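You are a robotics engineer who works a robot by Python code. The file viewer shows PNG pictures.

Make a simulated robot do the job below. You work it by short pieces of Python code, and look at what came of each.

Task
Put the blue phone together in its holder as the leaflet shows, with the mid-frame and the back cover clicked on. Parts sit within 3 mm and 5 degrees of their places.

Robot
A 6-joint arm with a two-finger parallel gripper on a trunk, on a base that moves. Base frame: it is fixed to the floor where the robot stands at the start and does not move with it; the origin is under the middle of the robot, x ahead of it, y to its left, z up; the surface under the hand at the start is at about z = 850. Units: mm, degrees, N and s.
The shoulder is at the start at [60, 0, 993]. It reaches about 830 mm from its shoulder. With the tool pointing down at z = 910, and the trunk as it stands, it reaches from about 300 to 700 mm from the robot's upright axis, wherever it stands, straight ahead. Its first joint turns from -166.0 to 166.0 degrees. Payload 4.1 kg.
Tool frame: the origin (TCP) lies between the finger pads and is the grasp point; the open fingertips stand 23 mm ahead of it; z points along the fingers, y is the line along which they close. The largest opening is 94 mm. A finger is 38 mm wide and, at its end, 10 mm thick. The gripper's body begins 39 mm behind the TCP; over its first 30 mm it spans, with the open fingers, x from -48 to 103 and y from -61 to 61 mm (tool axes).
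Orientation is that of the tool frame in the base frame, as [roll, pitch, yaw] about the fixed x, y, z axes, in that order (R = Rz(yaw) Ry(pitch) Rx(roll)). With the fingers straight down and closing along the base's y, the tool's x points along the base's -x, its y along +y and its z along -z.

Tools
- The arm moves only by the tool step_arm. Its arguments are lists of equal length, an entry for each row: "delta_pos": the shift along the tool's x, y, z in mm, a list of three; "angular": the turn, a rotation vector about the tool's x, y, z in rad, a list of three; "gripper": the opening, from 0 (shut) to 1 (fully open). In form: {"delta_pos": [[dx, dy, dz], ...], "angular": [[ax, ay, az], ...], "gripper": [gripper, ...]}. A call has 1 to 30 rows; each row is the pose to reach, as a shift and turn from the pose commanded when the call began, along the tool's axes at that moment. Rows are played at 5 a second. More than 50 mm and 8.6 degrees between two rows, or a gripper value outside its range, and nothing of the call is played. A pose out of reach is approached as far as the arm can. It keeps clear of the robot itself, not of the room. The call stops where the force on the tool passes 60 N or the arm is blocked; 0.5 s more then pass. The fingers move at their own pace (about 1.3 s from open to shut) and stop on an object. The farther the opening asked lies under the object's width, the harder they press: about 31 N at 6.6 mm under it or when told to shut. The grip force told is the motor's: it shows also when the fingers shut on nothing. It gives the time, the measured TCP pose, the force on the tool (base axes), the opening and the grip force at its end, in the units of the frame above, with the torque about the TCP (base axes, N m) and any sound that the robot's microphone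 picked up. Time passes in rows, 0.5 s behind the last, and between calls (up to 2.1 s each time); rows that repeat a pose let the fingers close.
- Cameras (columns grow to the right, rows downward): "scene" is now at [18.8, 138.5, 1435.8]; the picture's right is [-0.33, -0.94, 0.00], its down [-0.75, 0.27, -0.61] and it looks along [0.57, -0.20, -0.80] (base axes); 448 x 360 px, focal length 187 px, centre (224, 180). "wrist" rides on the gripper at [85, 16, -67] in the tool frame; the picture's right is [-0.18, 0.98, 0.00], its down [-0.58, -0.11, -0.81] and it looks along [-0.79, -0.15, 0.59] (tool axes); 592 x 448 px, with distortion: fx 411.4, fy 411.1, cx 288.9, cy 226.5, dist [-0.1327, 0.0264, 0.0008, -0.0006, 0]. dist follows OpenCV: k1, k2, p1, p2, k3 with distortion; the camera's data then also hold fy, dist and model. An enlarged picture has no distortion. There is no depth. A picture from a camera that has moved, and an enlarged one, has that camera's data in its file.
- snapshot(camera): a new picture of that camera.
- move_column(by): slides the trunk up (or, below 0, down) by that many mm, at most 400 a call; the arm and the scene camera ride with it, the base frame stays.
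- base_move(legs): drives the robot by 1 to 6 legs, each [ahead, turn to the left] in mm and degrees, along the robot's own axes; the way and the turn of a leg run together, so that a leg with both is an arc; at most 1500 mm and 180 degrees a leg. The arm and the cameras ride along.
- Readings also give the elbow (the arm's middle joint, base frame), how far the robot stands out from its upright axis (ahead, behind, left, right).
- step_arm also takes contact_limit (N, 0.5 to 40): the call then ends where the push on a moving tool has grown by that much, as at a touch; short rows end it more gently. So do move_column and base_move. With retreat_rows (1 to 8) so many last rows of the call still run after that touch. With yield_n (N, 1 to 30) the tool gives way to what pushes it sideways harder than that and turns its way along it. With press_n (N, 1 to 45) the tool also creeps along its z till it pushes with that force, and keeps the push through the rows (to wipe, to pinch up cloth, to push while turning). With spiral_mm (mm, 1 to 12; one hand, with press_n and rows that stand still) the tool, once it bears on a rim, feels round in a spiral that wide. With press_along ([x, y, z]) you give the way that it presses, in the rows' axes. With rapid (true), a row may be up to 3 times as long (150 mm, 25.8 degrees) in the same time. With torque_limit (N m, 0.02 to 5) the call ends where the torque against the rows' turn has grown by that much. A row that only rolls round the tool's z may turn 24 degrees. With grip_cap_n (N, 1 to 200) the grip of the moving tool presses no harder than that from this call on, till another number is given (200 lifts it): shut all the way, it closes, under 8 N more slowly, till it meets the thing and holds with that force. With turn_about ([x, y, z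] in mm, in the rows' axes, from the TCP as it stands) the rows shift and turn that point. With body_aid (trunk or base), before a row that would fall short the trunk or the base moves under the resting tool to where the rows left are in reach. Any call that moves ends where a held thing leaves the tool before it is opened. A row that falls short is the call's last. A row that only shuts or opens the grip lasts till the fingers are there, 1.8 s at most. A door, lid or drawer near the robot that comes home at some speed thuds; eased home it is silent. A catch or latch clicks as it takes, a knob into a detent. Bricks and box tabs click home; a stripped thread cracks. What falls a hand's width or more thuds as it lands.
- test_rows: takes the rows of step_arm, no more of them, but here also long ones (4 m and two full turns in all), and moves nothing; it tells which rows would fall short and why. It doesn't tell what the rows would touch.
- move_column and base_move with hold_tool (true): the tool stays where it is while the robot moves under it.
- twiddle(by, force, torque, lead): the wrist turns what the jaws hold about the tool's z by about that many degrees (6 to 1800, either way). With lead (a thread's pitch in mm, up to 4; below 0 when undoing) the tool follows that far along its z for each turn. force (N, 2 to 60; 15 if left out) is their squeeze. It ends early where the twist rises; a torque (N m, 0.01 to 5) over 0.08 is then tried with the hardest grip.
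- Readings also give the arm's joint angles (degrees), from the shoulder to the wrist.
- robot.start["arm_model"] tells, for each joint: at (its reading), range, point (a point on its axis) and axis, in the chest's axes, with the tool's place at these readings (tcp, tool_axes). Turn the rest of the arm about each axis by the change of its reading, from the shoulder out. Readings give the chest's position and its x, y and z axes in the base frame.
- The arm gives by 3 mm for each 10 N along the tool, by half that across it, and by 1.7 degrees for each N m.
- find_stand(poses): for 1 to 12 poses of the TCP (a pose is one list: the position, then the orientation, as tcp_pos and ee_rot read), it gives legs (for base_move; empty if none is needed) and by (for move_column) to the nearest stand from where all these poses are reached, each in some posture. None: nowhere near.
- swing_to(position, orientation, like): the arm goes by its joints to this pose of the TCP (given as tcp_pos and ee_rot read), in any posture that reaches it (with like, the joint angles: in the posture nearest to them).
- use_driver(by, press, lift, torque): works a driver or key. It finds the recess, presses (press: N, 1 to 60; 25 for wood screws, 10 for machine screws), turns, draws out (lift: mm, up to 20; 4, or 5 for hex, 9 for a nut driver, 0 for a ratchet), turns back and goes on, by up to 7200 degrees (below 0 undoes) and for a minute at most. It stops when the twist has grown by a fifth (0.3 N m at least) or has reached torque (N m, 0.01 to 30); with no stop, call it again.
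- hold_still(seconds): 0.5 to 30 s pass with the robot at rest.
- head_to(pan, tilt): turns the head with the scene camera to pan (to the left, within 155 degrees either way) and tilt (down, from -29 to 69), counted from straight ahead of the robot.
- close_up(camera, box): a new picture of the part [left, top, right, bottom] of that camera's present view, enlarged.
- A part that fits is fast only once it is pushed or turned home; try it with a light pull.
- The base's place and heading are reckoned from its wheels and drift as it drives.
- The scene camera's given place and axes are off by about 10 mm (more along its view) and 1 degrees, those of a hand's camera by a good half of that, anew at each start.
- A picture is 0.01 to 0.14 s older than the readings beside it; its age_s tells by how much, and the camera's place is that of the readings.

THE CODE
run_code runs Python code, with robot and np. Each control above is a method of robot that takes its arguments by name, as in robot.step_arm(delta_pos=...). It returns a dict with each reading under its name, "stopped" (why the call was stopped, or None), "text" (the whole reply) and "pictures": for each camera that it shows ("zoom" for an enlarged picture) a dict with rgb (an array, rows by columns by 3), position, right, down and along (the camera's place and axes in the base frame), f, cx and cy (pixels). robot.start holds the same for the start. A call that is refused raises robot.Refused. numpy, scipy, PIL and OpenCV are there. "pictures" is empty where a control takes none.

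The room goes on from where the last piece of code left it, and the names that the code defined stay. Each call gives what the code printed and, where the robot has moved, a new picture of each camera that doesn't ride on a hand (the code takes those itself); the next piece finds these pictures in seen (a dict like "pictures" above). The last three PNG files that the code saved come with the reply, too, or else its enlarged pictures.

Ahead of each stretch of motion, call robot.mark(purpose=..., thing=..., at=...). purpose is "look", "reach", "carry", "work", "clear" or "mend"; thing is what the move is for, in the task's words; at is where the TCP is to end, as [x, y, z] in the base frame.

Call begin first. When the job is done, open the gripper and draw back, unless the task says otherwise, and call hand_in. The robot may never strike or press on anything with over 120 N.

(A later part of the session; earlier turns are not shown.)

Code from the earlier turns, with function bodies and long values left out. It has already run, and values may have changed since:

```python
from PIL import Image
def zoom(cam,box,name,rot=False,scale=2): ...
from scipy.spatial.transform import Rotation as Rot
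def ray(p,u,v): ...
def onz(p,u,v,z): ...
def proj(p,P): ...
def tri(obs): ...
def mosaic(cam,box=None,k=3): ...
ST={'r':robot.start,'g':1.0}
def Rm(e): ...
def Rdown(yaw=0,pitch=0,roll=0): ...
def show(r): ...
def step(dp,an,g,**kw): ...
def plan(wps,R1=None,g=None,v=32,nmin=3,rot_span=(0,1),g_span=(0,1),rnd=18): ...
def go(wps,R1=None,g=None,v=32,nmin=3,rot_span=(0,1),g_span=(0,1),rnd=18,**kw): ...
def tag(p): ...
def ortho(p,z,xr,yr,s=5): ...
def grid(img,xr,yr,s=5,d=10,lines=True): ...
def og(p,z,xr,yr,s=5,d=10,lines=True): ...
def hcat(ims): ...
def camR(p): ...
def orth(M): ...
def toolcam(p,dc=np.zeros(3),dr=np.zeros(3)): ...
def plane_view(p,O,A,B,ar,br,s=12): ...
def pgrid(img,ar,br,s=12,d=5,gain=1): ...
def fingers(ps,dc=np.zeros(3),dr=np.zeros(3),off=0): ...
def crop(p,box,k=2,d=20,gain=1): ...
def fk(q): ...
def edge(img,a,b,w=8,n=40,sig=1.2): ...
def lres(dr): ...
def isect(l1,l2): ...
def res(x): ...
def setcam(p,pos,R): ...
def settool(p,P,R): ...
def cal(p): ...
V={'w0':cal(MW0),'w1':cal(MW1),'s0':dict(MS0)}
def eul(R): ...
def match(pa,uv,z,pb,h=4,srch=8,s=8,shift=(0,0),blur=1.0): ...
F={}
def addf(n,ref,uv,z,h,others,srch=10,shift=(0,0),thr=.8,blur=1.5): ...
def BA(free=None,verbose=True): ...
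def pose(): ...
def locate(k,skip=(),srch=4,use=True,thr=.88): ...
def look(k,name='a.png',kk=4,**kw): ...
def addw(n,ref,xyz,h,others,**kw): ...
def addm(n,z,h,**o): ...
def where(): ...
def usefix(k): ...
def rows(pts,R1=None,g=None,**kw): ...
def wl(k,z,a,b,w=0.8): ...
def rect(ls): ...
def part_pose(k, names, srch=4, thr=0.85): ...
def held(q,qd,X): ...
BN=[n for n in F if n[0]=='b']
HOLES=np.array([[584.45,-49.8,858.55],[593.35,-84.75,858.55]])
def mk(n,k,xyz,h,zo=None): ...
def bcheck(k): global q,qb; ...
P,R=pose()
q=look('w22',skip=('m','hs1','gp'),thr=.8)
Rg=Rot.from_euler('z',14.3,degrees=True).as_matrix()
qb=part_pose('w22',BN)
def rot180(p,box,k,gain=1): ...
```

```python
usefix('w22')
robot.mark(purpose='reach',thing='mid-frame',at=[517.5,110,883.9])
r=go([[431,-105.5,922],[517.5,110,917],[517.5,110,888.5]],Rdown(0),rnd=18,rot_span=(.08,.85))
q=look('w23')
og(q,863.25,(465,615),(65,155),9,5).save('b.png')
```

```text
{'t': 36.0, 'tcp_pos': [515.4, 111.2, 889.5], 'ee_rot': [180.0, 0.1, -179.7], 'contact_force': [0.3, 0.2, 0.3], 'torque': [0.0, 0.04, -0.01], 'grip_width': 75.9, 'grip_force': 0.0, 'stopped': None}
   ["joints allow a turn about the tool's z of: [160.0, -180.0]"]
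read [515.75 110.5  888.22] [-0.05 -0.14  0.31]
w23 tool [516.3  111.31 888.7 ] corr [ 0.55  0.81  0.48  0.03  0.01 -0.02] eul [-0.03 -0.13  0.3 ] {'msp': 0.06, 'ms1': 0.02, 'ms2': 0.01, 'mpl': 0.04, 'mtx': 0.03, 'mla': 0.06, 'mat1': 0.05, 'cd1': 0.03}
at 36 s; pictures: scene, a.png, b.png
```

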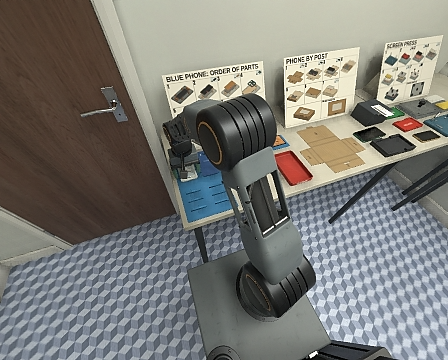

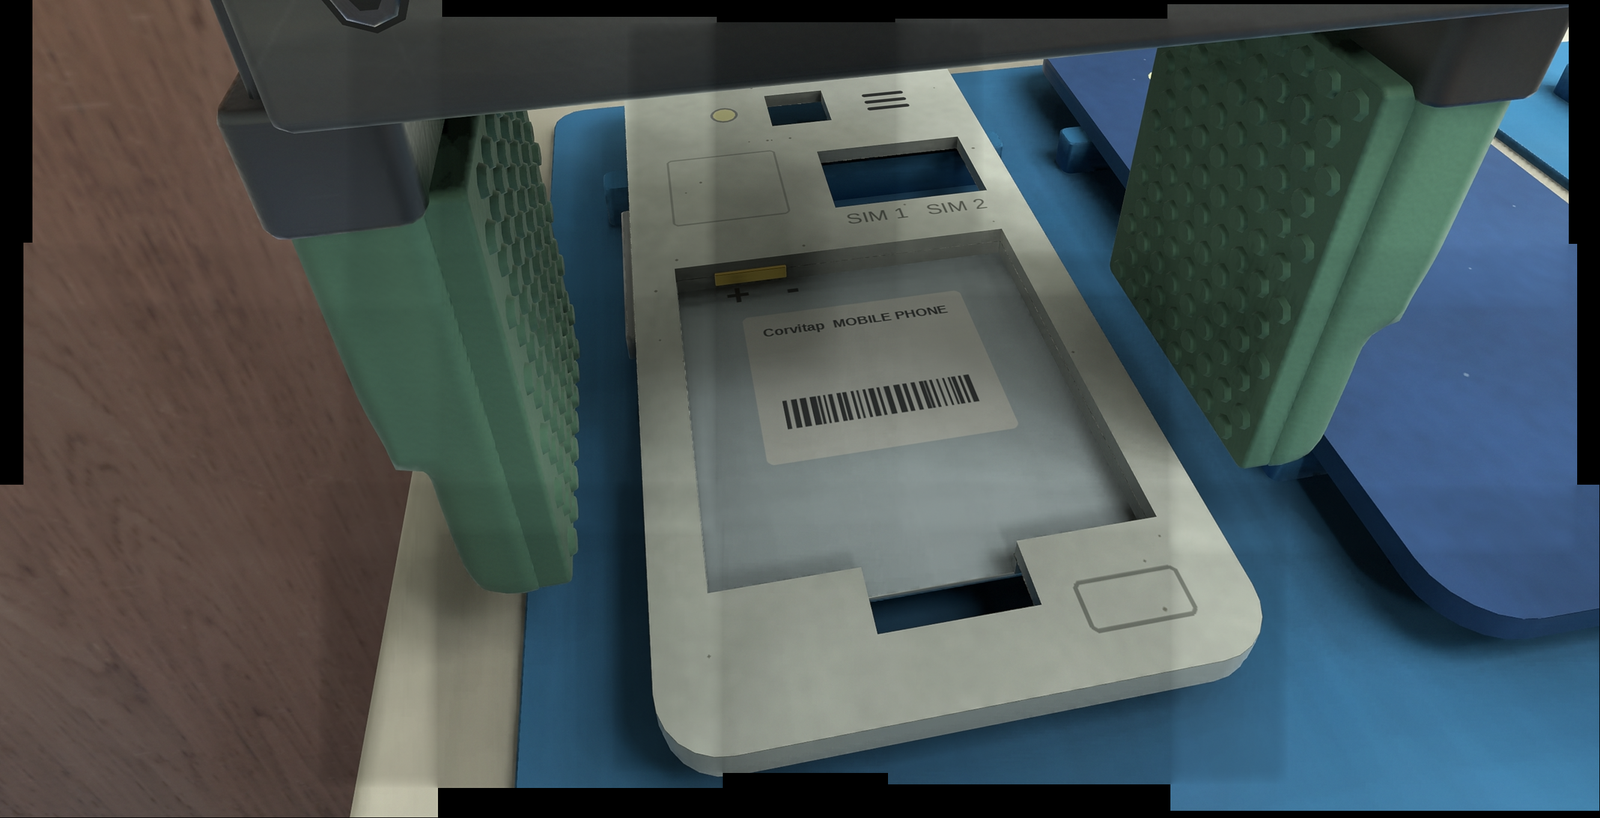

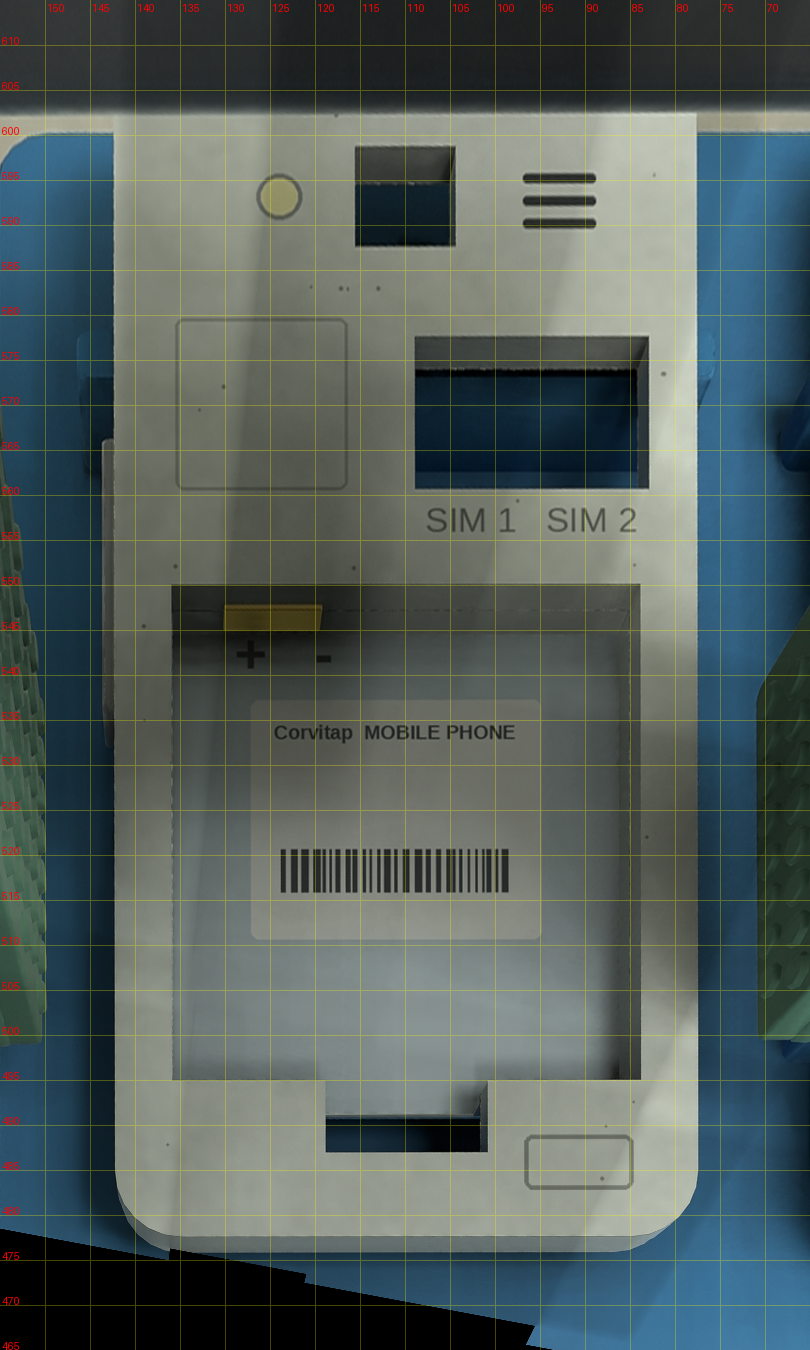

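```python
MS23=mosaic('scene',[235,100,345,200],6);Image.fromarray(MS23['rgb']).resize((MS23['rgb'].shape[1]*2,MS23['rgb'].shape[0]*2),Image.LANCZOS).save('c.png')
l=wl('w23',863.25,(490,142.2),(595,142.35));r_=wl('w23',863.25,(490,77.45),(595,77.6));n_=wl('w23',863.25,(477.7,133),(477.7,87),.5);f_=wl('w0',863.25,(612.6,133),(612.6,87))
rect([l,r_,f_,n_])
bay=rect([wl('w23',863.25,(497,135.8),(548,135.9)),wl('w23',863.25,(497,83.8),(548,83.9),.5),wl('w23',863.25,(550,134),(550,86)),wl('w23',863.25,(495,134),(495,121))])
for n in list(F):
    if n[0]=='m':F.pop(n)
for n,xy,h in [('m1',(593,124),3.2),('m2',(592.7,93),4.6),('m3',(557.2,103),2.6),('m4',(557.2,88),2.6),('m5',(486,91),6.5),('m6',(561.5,134.5),2),('m7',(561.5,117.5),2),('m8',(487.8,136.3),1.5),('m9',(578.7,134.5),2),('m10',(522,83.1),.7)]:
    mk(n,'w23',(*xy,863.25),h)
mk('m11','w23',(533.6,120,858.4),3,863.25);mk('m12','w23',(533.6,101,858.4),3,863.25);mk('m13','w23',(518,122,858.4),3.5,863.25);mk('m14','w23',(518,100,858.4),3.5,863.25)
F.pop('m10')
MN=[n for n in F if n[0]=='m']
P,R=pose()
r=rows([P+[.1,-.7,-1.5],P+[.2,-1.1,-3.7],P+[.2,-1.1,-4.8]],g=71/94)
q=look('w24')
```

```text
line [490.  142.3] [595.   142.44] ang 0.07 n 40
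  line [490.    77.47] [595.    77.62] ang 0.08 n 40
  line [477.67 133.  ] [477.73  87.  ] ang 0.07 n 40
  line [612.55 133.  ] [612.61  87.  ] ang 0.07 n 38
centre [545.14 109.96] width 64.81275414830715 64.83821032058691 len 134.87719959536918 134.87817212873364
  line [497.   135.89] [548.   135.94] ang 0.05 n 38
  line [497.    83.82] [548.    83.89] ang 0.08 n 40
  line [550.12 134.  ] [550.2  86. ] ang 0.10 n 40
  line [494.99 134.  ] [495.01 121.  ] ang 0.08 n 40
centre [522.59 109.89] width 52.042066488730725 52.0788441757961 len 55.12629678701497 55.140035585740215
{'t': 36.8, 'tcp_pos': [516.6, 109.0, 885.3], 'ee_rot': [180.0, 0.1, -179.7], 'contact_force': [0.3, -0.3, 0.1], 'torque': [0.04, 0.01, -0.02], 'grip_width': 71.4, 'grip_force': 0.1, 'stopped': None}
   ["joints allow a turn about the tool's z of: [160.0, -180.0]"]
read [516.84 110.85 883.22] [-0.02 -0.15  0.25]
w24 tool [516.56 110.79 883.72] corr [-0.28 -0.06  0.5  -0.    0.01  0.04] eul [-0.02 -0.13  0.29] {'cd1': 0.01, 'm3': 0.01, 'm4': 0.02, 'm5': 0.05, 'm6': 0.01, 'm7': 0.01, 'm9': 0.01, 'm11': 0.01, 'm12': 0.01, 'm13': 0.02, 'm14': 0.0}
at 37 s; pictures: scene, c.png, a.png
```

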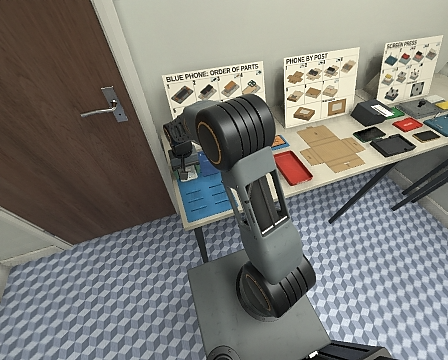

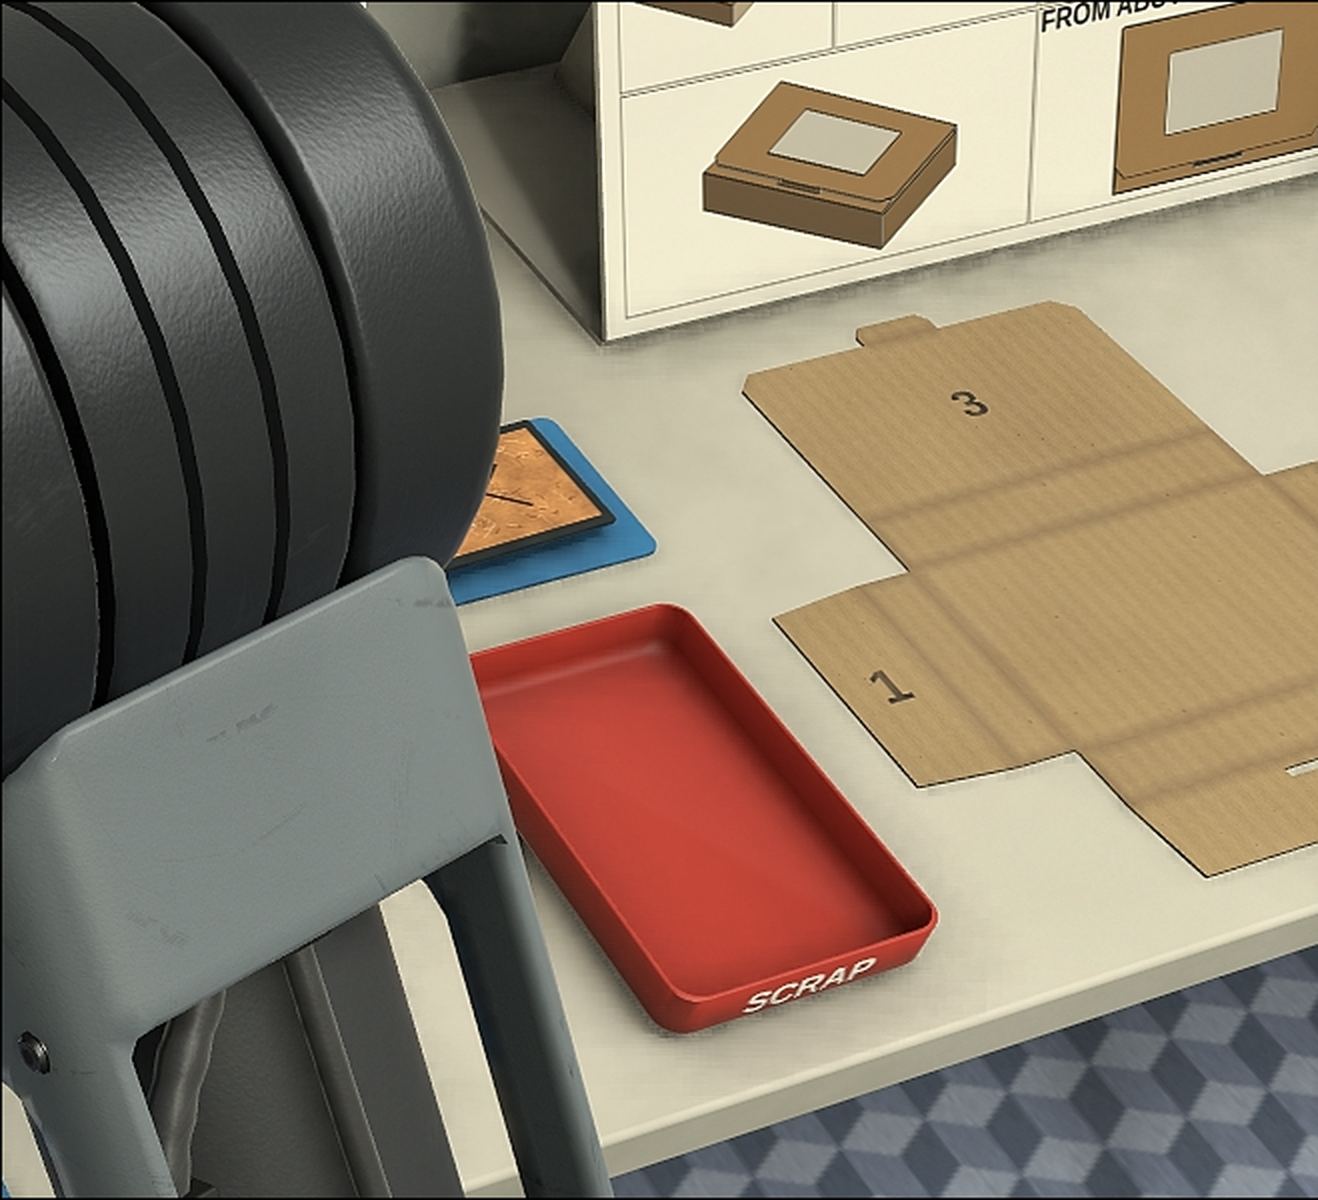

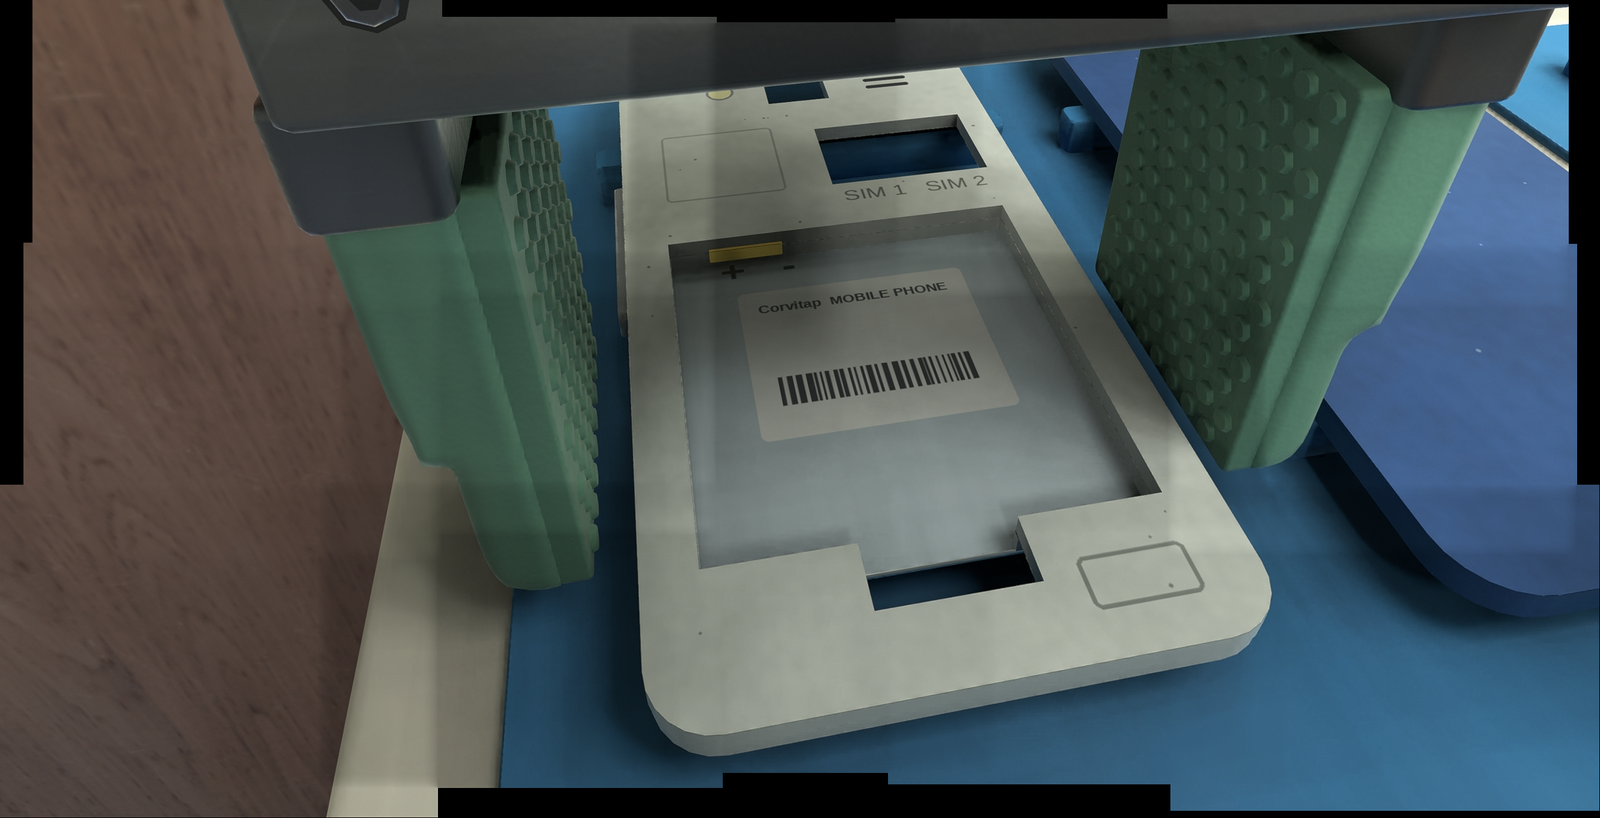

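```python
r=step([[0,0,0]],[[0,0,0]],[57/94],grip_cap_n=16)
q=look('w25',skip=('m',))
ST['guess']=(V['w24']['Pt'],V['w24']['Rt']);qm=part_pose('w25',MN)
MC=np.array([545.14,109.96,863.25]);print((MC-qm['Pt'])@qm['Rt'])
k='w22'
fr=[wl(k,873.95,(440,-70.8),(468,-70.8),.6),wl(k,873.95,(374,-139),(401,-139)),wl(k,873.95,(478.3,-90),(478.3,-118)),wl(k,873.95,(392,-70.8),(401,-70.8))]
```

```text
{'t': 37.6, 'tcp_pos': [516.2, 108.5, 885.1], 'ee_rot': [180.0, 0.1, -179.7], 'contact_force': [1.3, 0.7, -0.7], 'torque': [-0.03, 0.01, -0.01], 'grip_width': 64.2, 'grip_force': 14.3, 'stopped': None}
   ['mean force: [0.05, 0.03, 0.35]', "joints allow a turn about the tool's z of: [160.0, -180.0]"]
read [516.55 110.36 883.04] [-0.02 -0.16  0.26]
w25 tool [516.44 110.08 883.24] corr [-0.11 -0.27  0.2  -0.    0.   -0.  ] eul [-0.03 -0.15  0.26] {'cd1': 0.01}
tool rel. part [515.33 110.59 884.65] [-0.41  0.44 -0.17] {'m3': 0.7, 'm4': 2.3, 'm5': 2.9, 'm6': 1.8, 'm7': 0.1, 'm8': 34.3, 'm9': 0.9, 'm11': 2.0, 'm12': 0.5, 'm13': 4.1, 'm14': 0.3}
[-29.98  -0.39  21.17]
  line [440.   -70.88] [468.   -70.89] ang -0.02 n 33
  line [ 374.   -138.99] [ 401.   -138.97] ang 0.04 n 37
  line [478.47 -90.  ] [ 478.42 -118.  ] ang -0.11 n 40
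  line [392.   -70.85] [401.   -70.85] ang 0.00 n 40
at 38 s; pictures: scene, a.png
```

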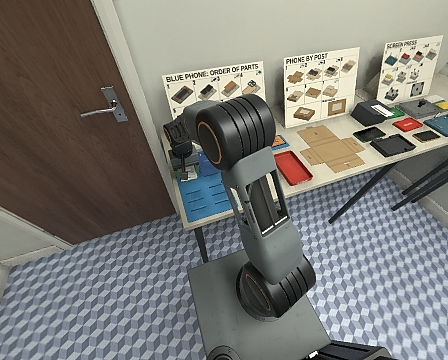

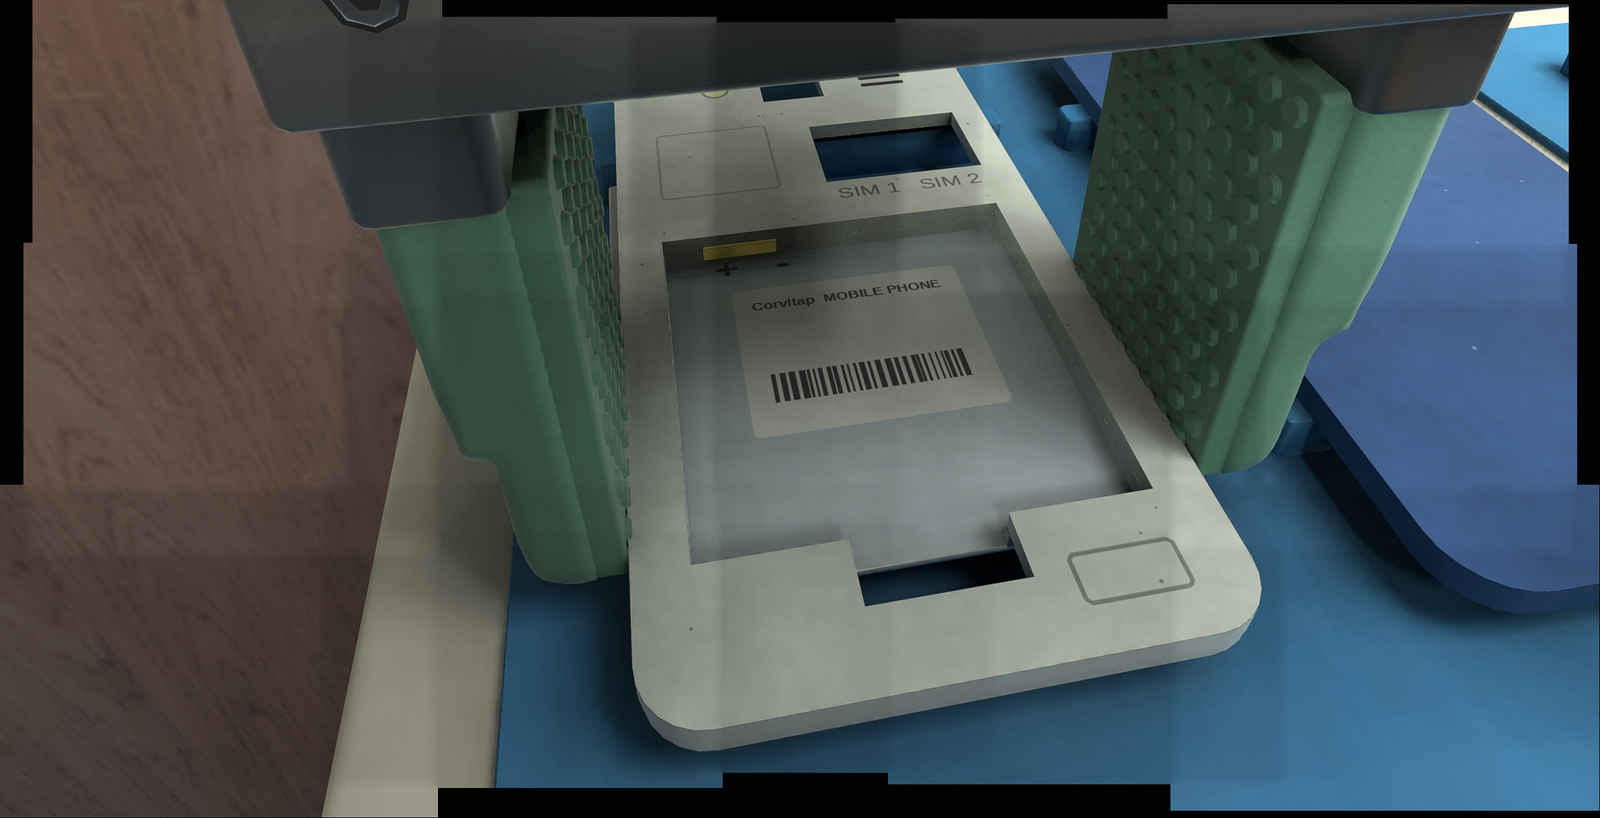

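```python
F.pop('m8');MN.remove('m8')
ST['guess']=(V['w24']['Pt'],V['w24']['Rt']);qm=part_pose('w25',MN);mc=(MC-qm['Pt'])@qm['Rt'];print(mc)
for n in MN:F[n]['gone']=True
Rt=Rot.from_euler('z',-.07,degrees=True).as_matrix()@qm['Rt']
Tm=np.array([409.42,-104.92,876.4])-Rt@mc;print(Tm,eul(Rt))
assert abs(Tm[0]-380.7)<1 and abs(Tm[2]-896.5)<1
robot.mark(purpose='carry',thing='mid-frame',at=[float(x) for x in Tm])
P,R=pose()
r=go([[P[0],P[1],922],[Tm[0],Tm[1],924],Tm+[0,0,7.5]],Rt,rnd=18,rot_span=(.1,.85))
q=look('w26',skip=('g','e','h'));qm=part_pose('w26',MN)
print(held(q,qm,MC),eul(q['Rt']@qm['Rt'].T@Rdown(.07)))
og(q,873.95,(325,490),(-160,-50),8,5).save('b.png')
```

```text
tool rel. part [516.04 109.9  883.52] [ 0.01 -0.12  0.33] {'m3': 0.1, 'm4': 0.1, 'm5': 0.1, 'm6': 0.2, 'm7': 0.3, 'm9': 0.2, 'm11': 0.1, 'm12': 0.1, 'm13': 0.2, 'm14': 0.2}
[-29.06  -0.11  20.33]
[ 380.31 -104.95  896.67] [ 0.01 -0.12  0.26]
{'t': 41.1, 'tcp_pos': [379.4, -106.3, 904.3], 'ee_rot': [180.0, 0.1, -179.7], 'contact_force': [0.3, -0.4, 0.4], 'torque': [0.02, -0.01, 0.02], 'grip_width': 63.8, 'grip_force': 14.1, 'stopped': None}
   ["joints allow a turn about the tool's z of: [190.0, -150.0]"]
read [ 380.21 -105.94  903.53] [ 0.   -0.09  0.37]
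w26 tool [ 380.42 -105.66  903.95] corr [ 0.22  0.29  0.41  0.01 -0.01 -0.01] eul [ 0.01 -0.1   0.37] {'cd1': 0.03, 'cd2': 0.04}
tool rel. part [516.01 109.91 883.52] [-0.02 -0.13  0.32] {'m3': 0.2, 'm4': 0.1, 'm5': 0.1, 'm6': 0.2, 'm7': 0.2, 'm9': 0.2, 'm11': 0.1, 'm12': 0.1, 'm13': 0.2, 'm14': 0.1}
[ 409.54 -105.56  883.67] [0.03 0.03 0.12]
at 41 s; pictures: scene, a.png, b.png
```

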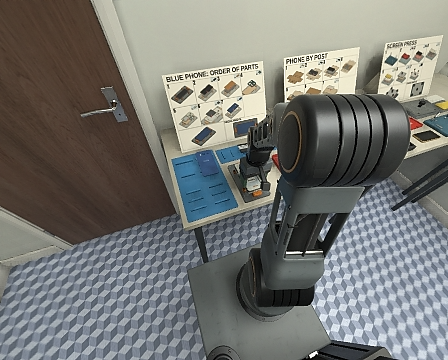

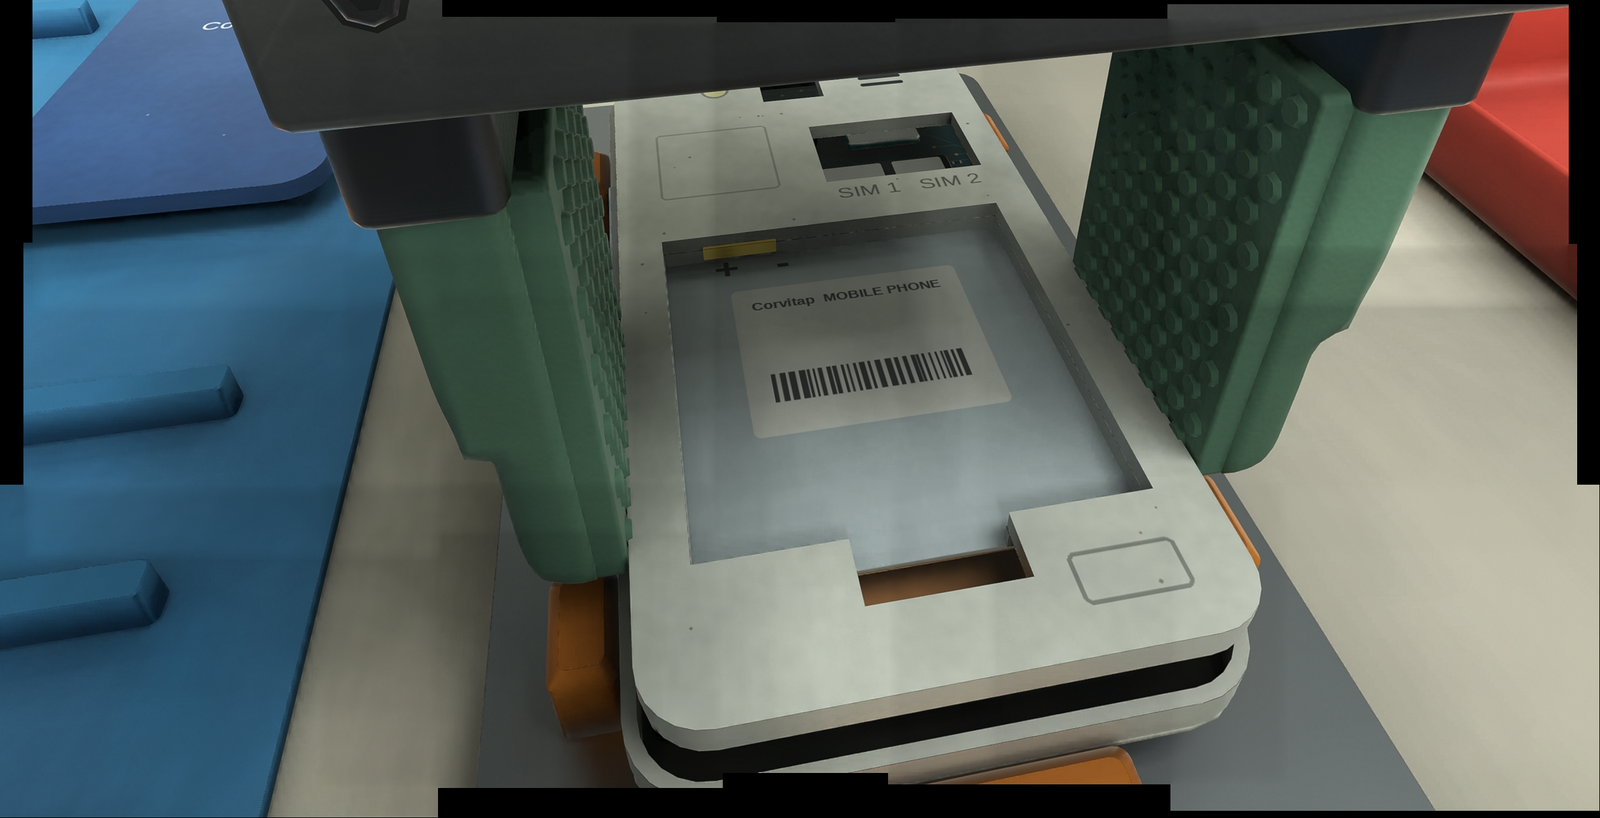

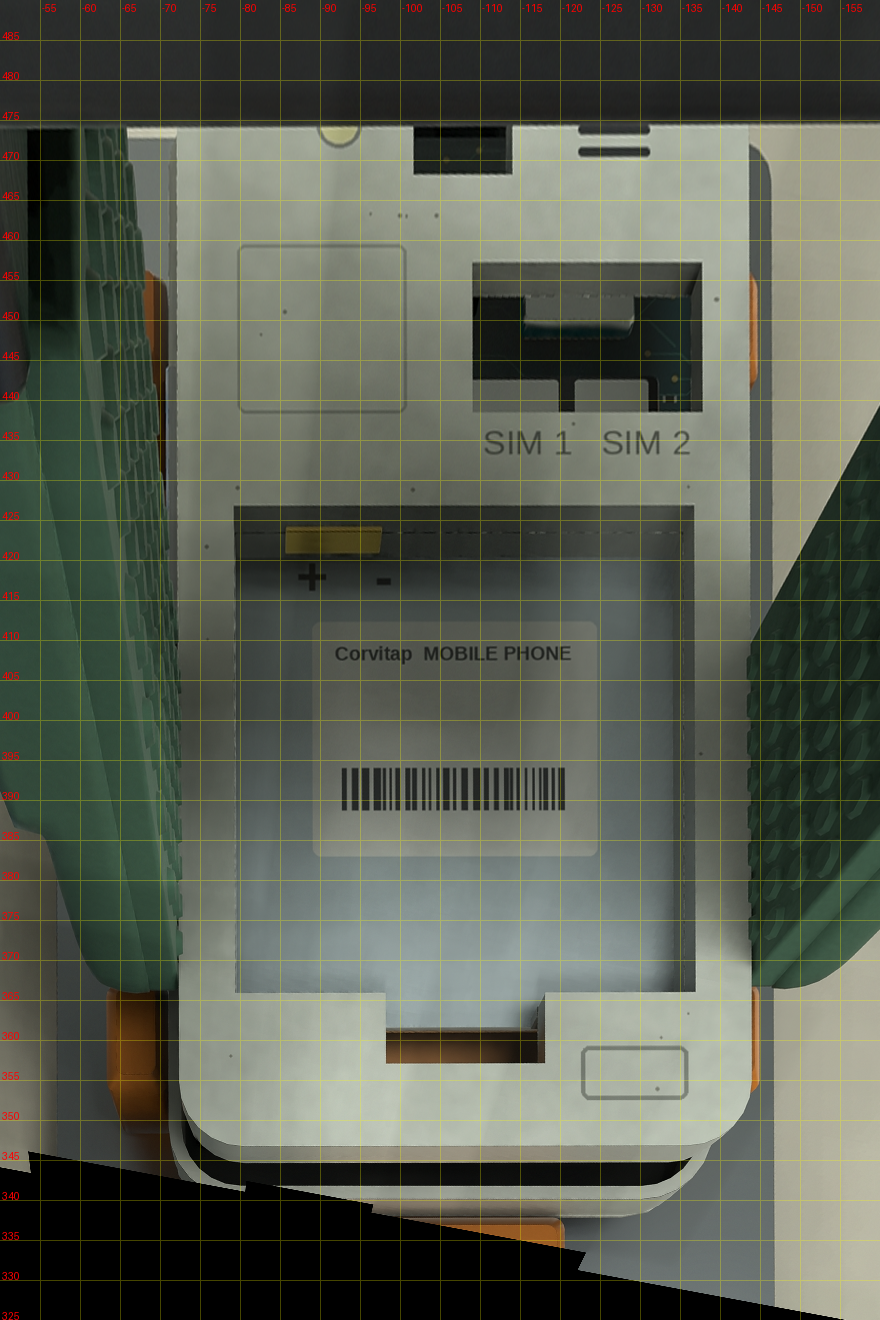

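```python
def mcheck(k):
    global q,qm
    q=look(k,skip=('g','e','h'));qm=part_pose(k,MN)
    print('mid',held(q,qm,MC),eul(q['Rt']@qm['Rt'].T@Rdown(.07)))
    wl(k,873.95,(340.3,-100),(340.3,-127),.7);wl(k,873.95,(351,-71),(360,-71),.6)
wl('w26',873.95,(340.3,-100),(340.3,-127),.7);wl('w26',873.95,(341.9,-90),(341.9,-127),.7);wl('w26',873.95,(351,-71),(364,-71),.6)
P,R=pose()
r=rows([P+[-.1,.4,-1.8],P+[-.15,.55,-3.8],P+[-.15,.55,-4.9]],contact_limit=3)
mcheck('w27')
```

```text
line [ 340.26 -100.  ] [ 340.24 -127.  ] ang -0.04 n 40
  line [341.86 -90.  ] [ 341.83 -127.  ] ang -0.05 n 40
  line [351. -71.] [364.   -70.96] ang 0.18 n 40
{'t': 42.4, 'tcp_pos': [380.0, -105.2, 901.4], 'ee_rot': [180.0, 0.1, -179.7], 'contact_force': [0.7, -0.4, 0.8], 'torque': [-0.01, 0.02, 0.01], 'grip_width': 63.8, 'grip_force': 14.2, 'stopped': "stopped in row 3: the force on the tool changed by as much as was asked; the commanded pose now lies on the row's line, as far along as the tool got"}
   ["joints allow a turn about the tool's z of: [190.0, -150.0]", "stopped in row 3: the force on the tool changed by as much as was asked; the commanded pose now lies on the row's line, as far along as the tool got"]
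read [ 379.06 -105.45  901.43] [-0.05 -0.14  0.34]
w27 tool [ 378.9  -104.98  901.26] corr [-0.17  0.47 -0.16 -0.    0.01  0.01] eul [-0.05 -0.14  0.35] {'cd1': 0.03, 'cd2': 0.04}
tool rel. part [516.02 109.91 883.48] [-0.03 -0.16  0.31] {'m3': 0.1, 'm4': 0.1, 'm6': 0.2, 'm7': 0.2, 'm9': 0.1, 'm11': 0.1, 'm12': 0.1, 'm13': 0.1, 'm14': 0.1}
mid [ 408.01 -104.92  881.02] [-0.02  0.02  0.11]
  line [ 340.85 -100.  ] [ 340.89 -127.  ] ang 0.08 n 40
  line [351.   -70.88] [360.   -70.82] ang 0.38 n 40
at 42 s; pictures: scene, a.png
```

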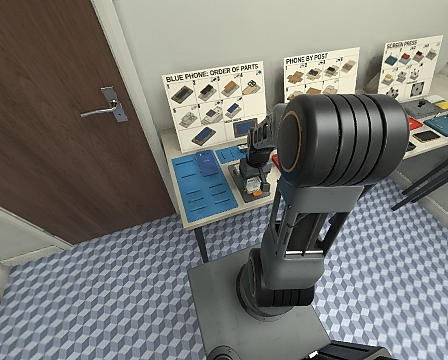

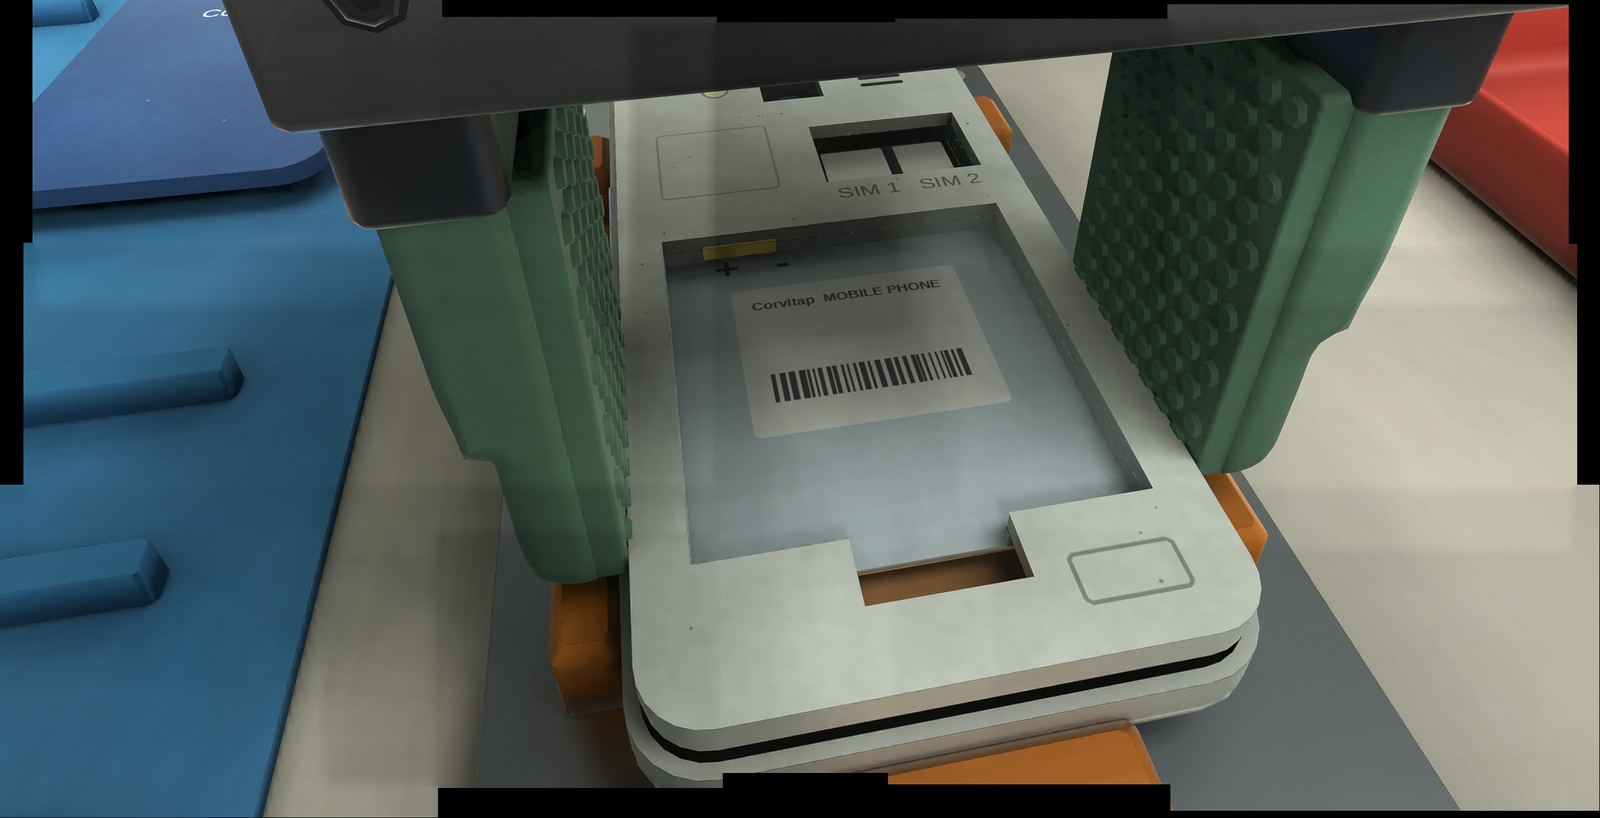

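```python
hcat([og(V['w26'],873.95,(328,372),(-150,-55),10,5),og(V['w27'],873.95,(328,372),(-150,-55),10,5)]).save('b.png')
for k in('w26','w27'):
    wl(k,873.95,(342.1,-90),(342.1,-127),.7);wl(k,870.9,(339,-105),(339,-117),.7);wl(k,858.6,(345,-156.5),(365,-156.5),1.5);wl(k,858.6,(355,-53),(370,-53),1.5)
```

```text
line [341.85 -90.  ] [ 341.83 -127.  ] ang -0.04 n 40
  line [ 339.07 -105.  ] [ 339.08 -117.  ] ang 0.01 n 40
  line [ 345.  -156.3] [ 365.   -156.22] ang 0.21 n 40
  line [355.   -53.18] [370.   -53.09] ang 0.35 n 35
  line [341.91 -90.  ] [ 341.99 -127.  ] ang 0.13 n 40
  line [ 338.69 -105.  ] [ 338.7 -117. ] ang 0.05 n 26
  line [ 345.   -156.64] [ 365.   -156.59] ang 0.14 n 40
  line [355.  -53.3] [370.  -53.2] ang 0.38 n 35
at 42 s; pictures: b.png
```

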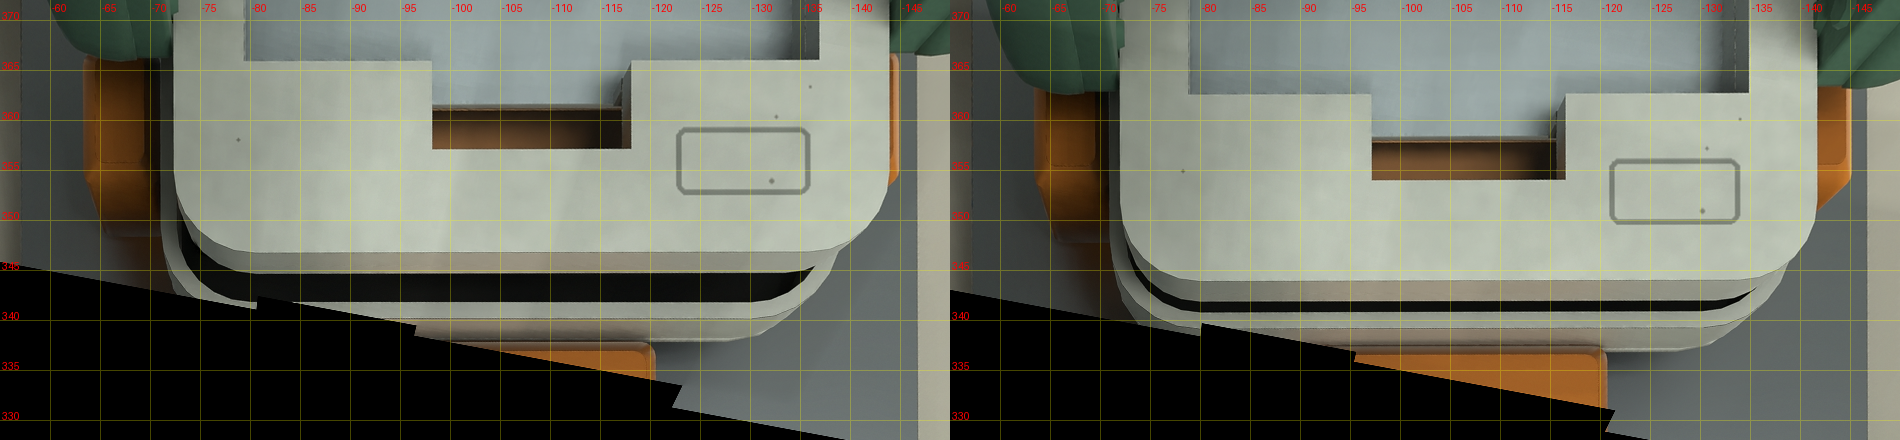

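```python
def mcheck(k):
    global q,qm
    q=look(k,skip=('g','e','h'));qm=part_pose(k,MN)
    print('mid',held(q,qm,MC),eul(q['Rt']@qm['Rt'].T@Rdown(.07)))
    og(q,873.95,(328,372),(-150,-55),14,5).save('b.png')
usefix('w27');P,R=pose()
r=rows([P+[.5,0,-.2],P+[.6,0,-1.2],P+[.6,0,-2.2],P+[.6,0,-3.2],P+[.6,0,-4.2],P+[.6,0,-5.0]],contact_limit=6)
mcheck('w28')
```

```text
{'t': 43.9, 'tcp_pos': [379.9, -105.4, 899.3], 'ee_rot': [-179.9, 0.2, -179.9], 'contact_force': [0.9, -0.1, 2.8], 'torque': [0.01, -0.08, -0.02], 'grip_width': 63.8, 'grip_force': 14.2, 'stopped': None}
   ["joints allow a turn about the tool's z of: [190.0, -150.0]", 'heard: snap']
read [ 380.36 -104.57  897.58] [-0.1  -0.24  0.3 ]
w28 tool [ 380.31 -104.57  897.7 ] corr [-0.05 -0.    0.11  0.01 -0.01  0.  ] eul [-0.09 -0.25  0.3 ] {'cd1': 0.03, 'cd2': 0.03}
tool rel. part [516.01 109.9  883.52] [-0.01 -0.13  0.32] {'m3': 0.2, 'm4': 0.0, 'm5': 0.1, 'm6': 0.2, 'm7': 0.2, 'm9': 0.2, 'm11': 0.1, 'm12': 0.1, 'm13': 0.2, 'm14': 0.1}
mid [ 409.48 -104.55  877.48] [-0.07 -0.11  0.05]
at 44 s; pictures: scene, a.png, b.png
```

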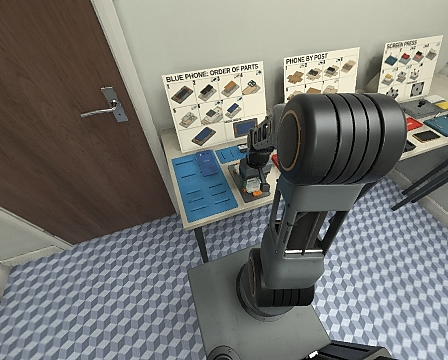

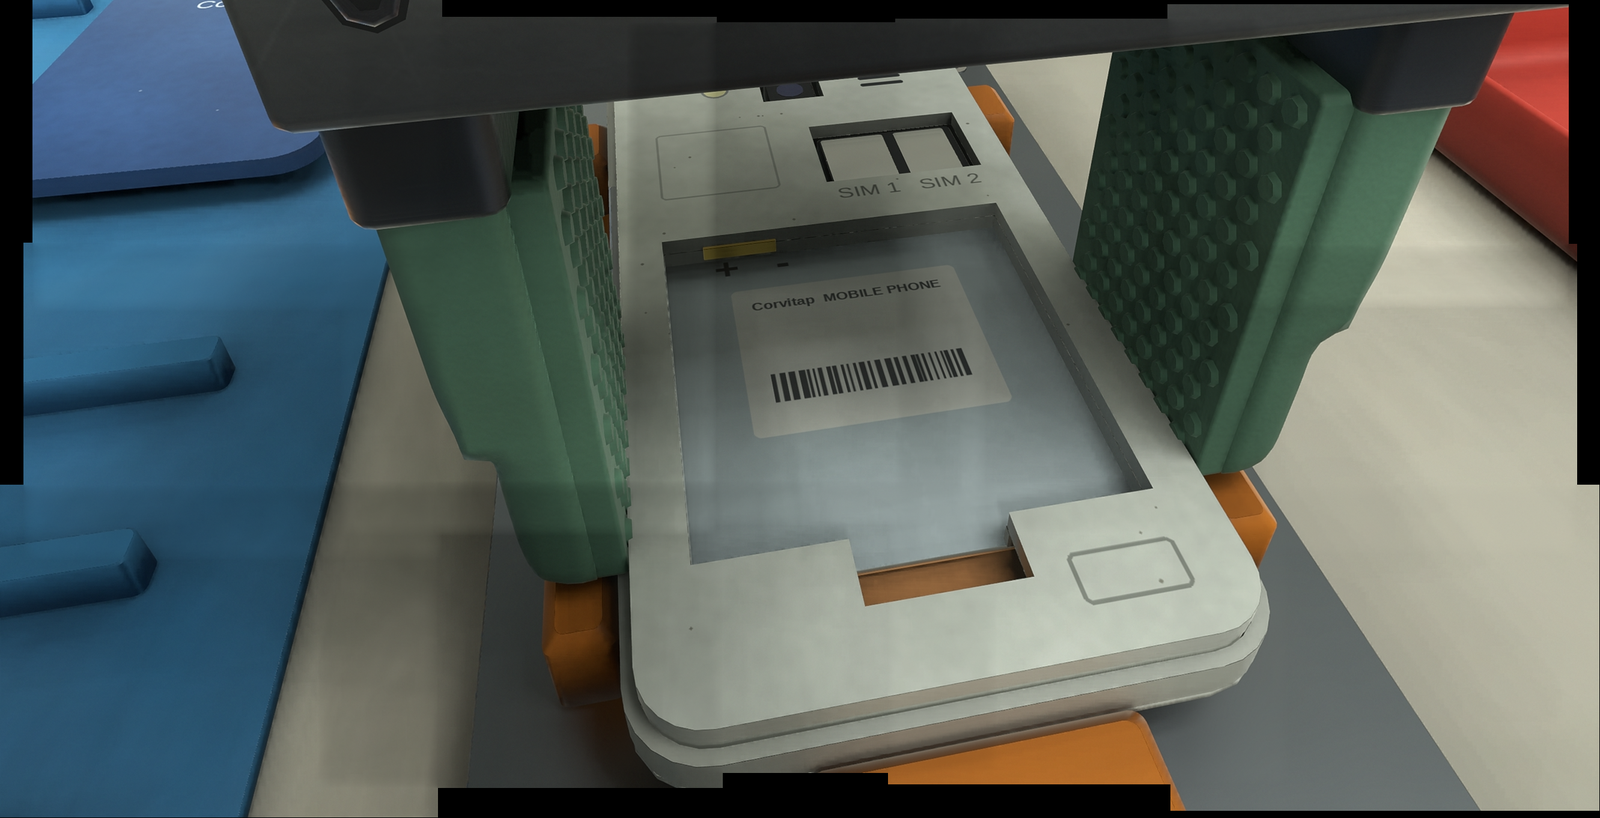

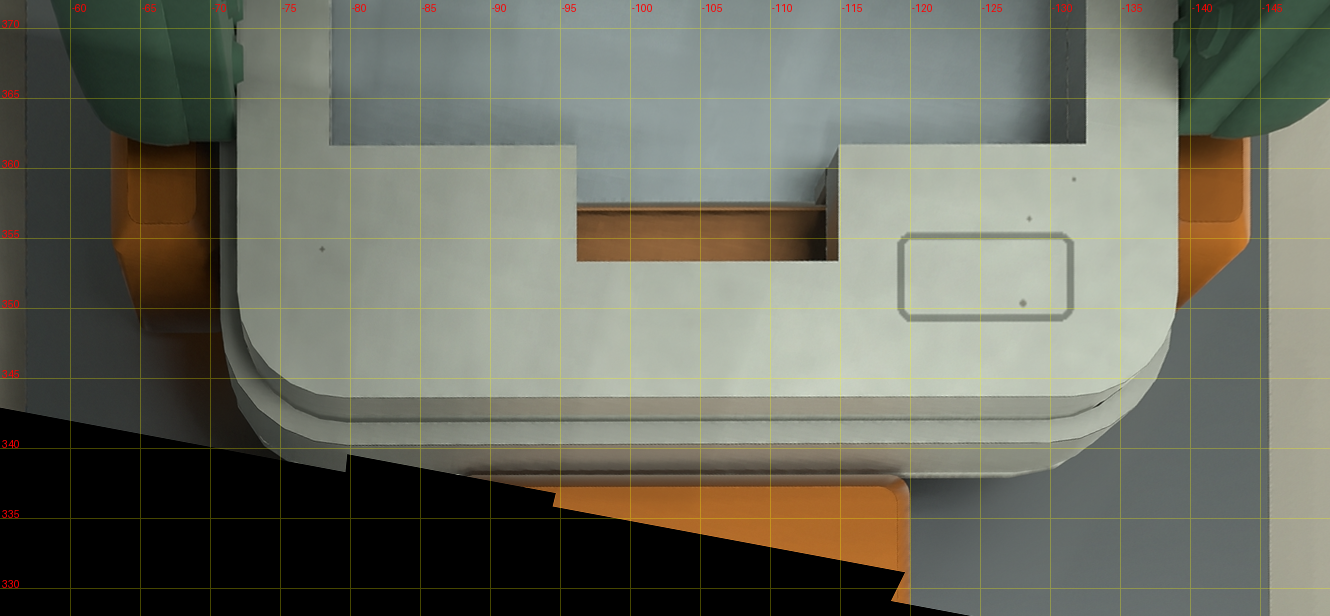

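```python
robot.mark(purpose='work',thing='mid-frame',at=[410,-104.8,899.4])
P,R=pose()
r=rows([P,P+[0,0,4],P+[6,0,8],P+[18,-.2,8.5],P+[28,-.2,7.5],P+[29.5,-.2,6]],g=[70/94,70/94,44/94,44/94,44/94,44/94])
def mseat(k,name='a.png'):
    global q,qm
    q=look(k,skip=('g','e','hs1'),name=name)
    ST['guess']=(q['Pt']-[409.4,-104.8,876.8]+MC,q['Rt']);qm=part_pose(k,MN)
    print('mid',held(q,qm,MC),eul(q['Rt']@qm['Rt'].T@Rdown(.07)))
mseat('w29')
```

```text
{'t': 45.6, 'tcp_pos': [408.9, -107.1, 903.4], 'ee_rot': [-179.9, 0.0, -179.8], 'contact_force': [0.2, 0.5, 0.4], 'torque': [-0.01, 0.02, -0.03], 'grip_width': 44.7, 'grip_force': 0.2, 'stopped': None}
   ["joints allow a turn about the tool's z of: [190.0, -150.0]"]
read [ 409.84 -105.24  901.87] [-0.   -0.05  0.31]
w29 tool [ 409.62 -105.71  901.48] corr [-0.22 -0.47 -0.39 -0.01  0.   -0.02] eul [-0.01 -0.04  0.29] {'ctx': 0.03, 'cd1': 0.01, 'cd2': 0.02}
tool rel. part [545.82 108.4  888.13] [-0.03 -0.03  0.43] {'m1': 0.1, 'm2': 0.1, 'm3': 0.1, 'm11': 0.5, 'm12': 0.7, 'm13': 0.4, 'm14': 0.3}
mid [ 408.96 -104.14  876.6 ] [ 0.01 -0.02 -0.07]
at 46 s; pictures: scene, a.png
```

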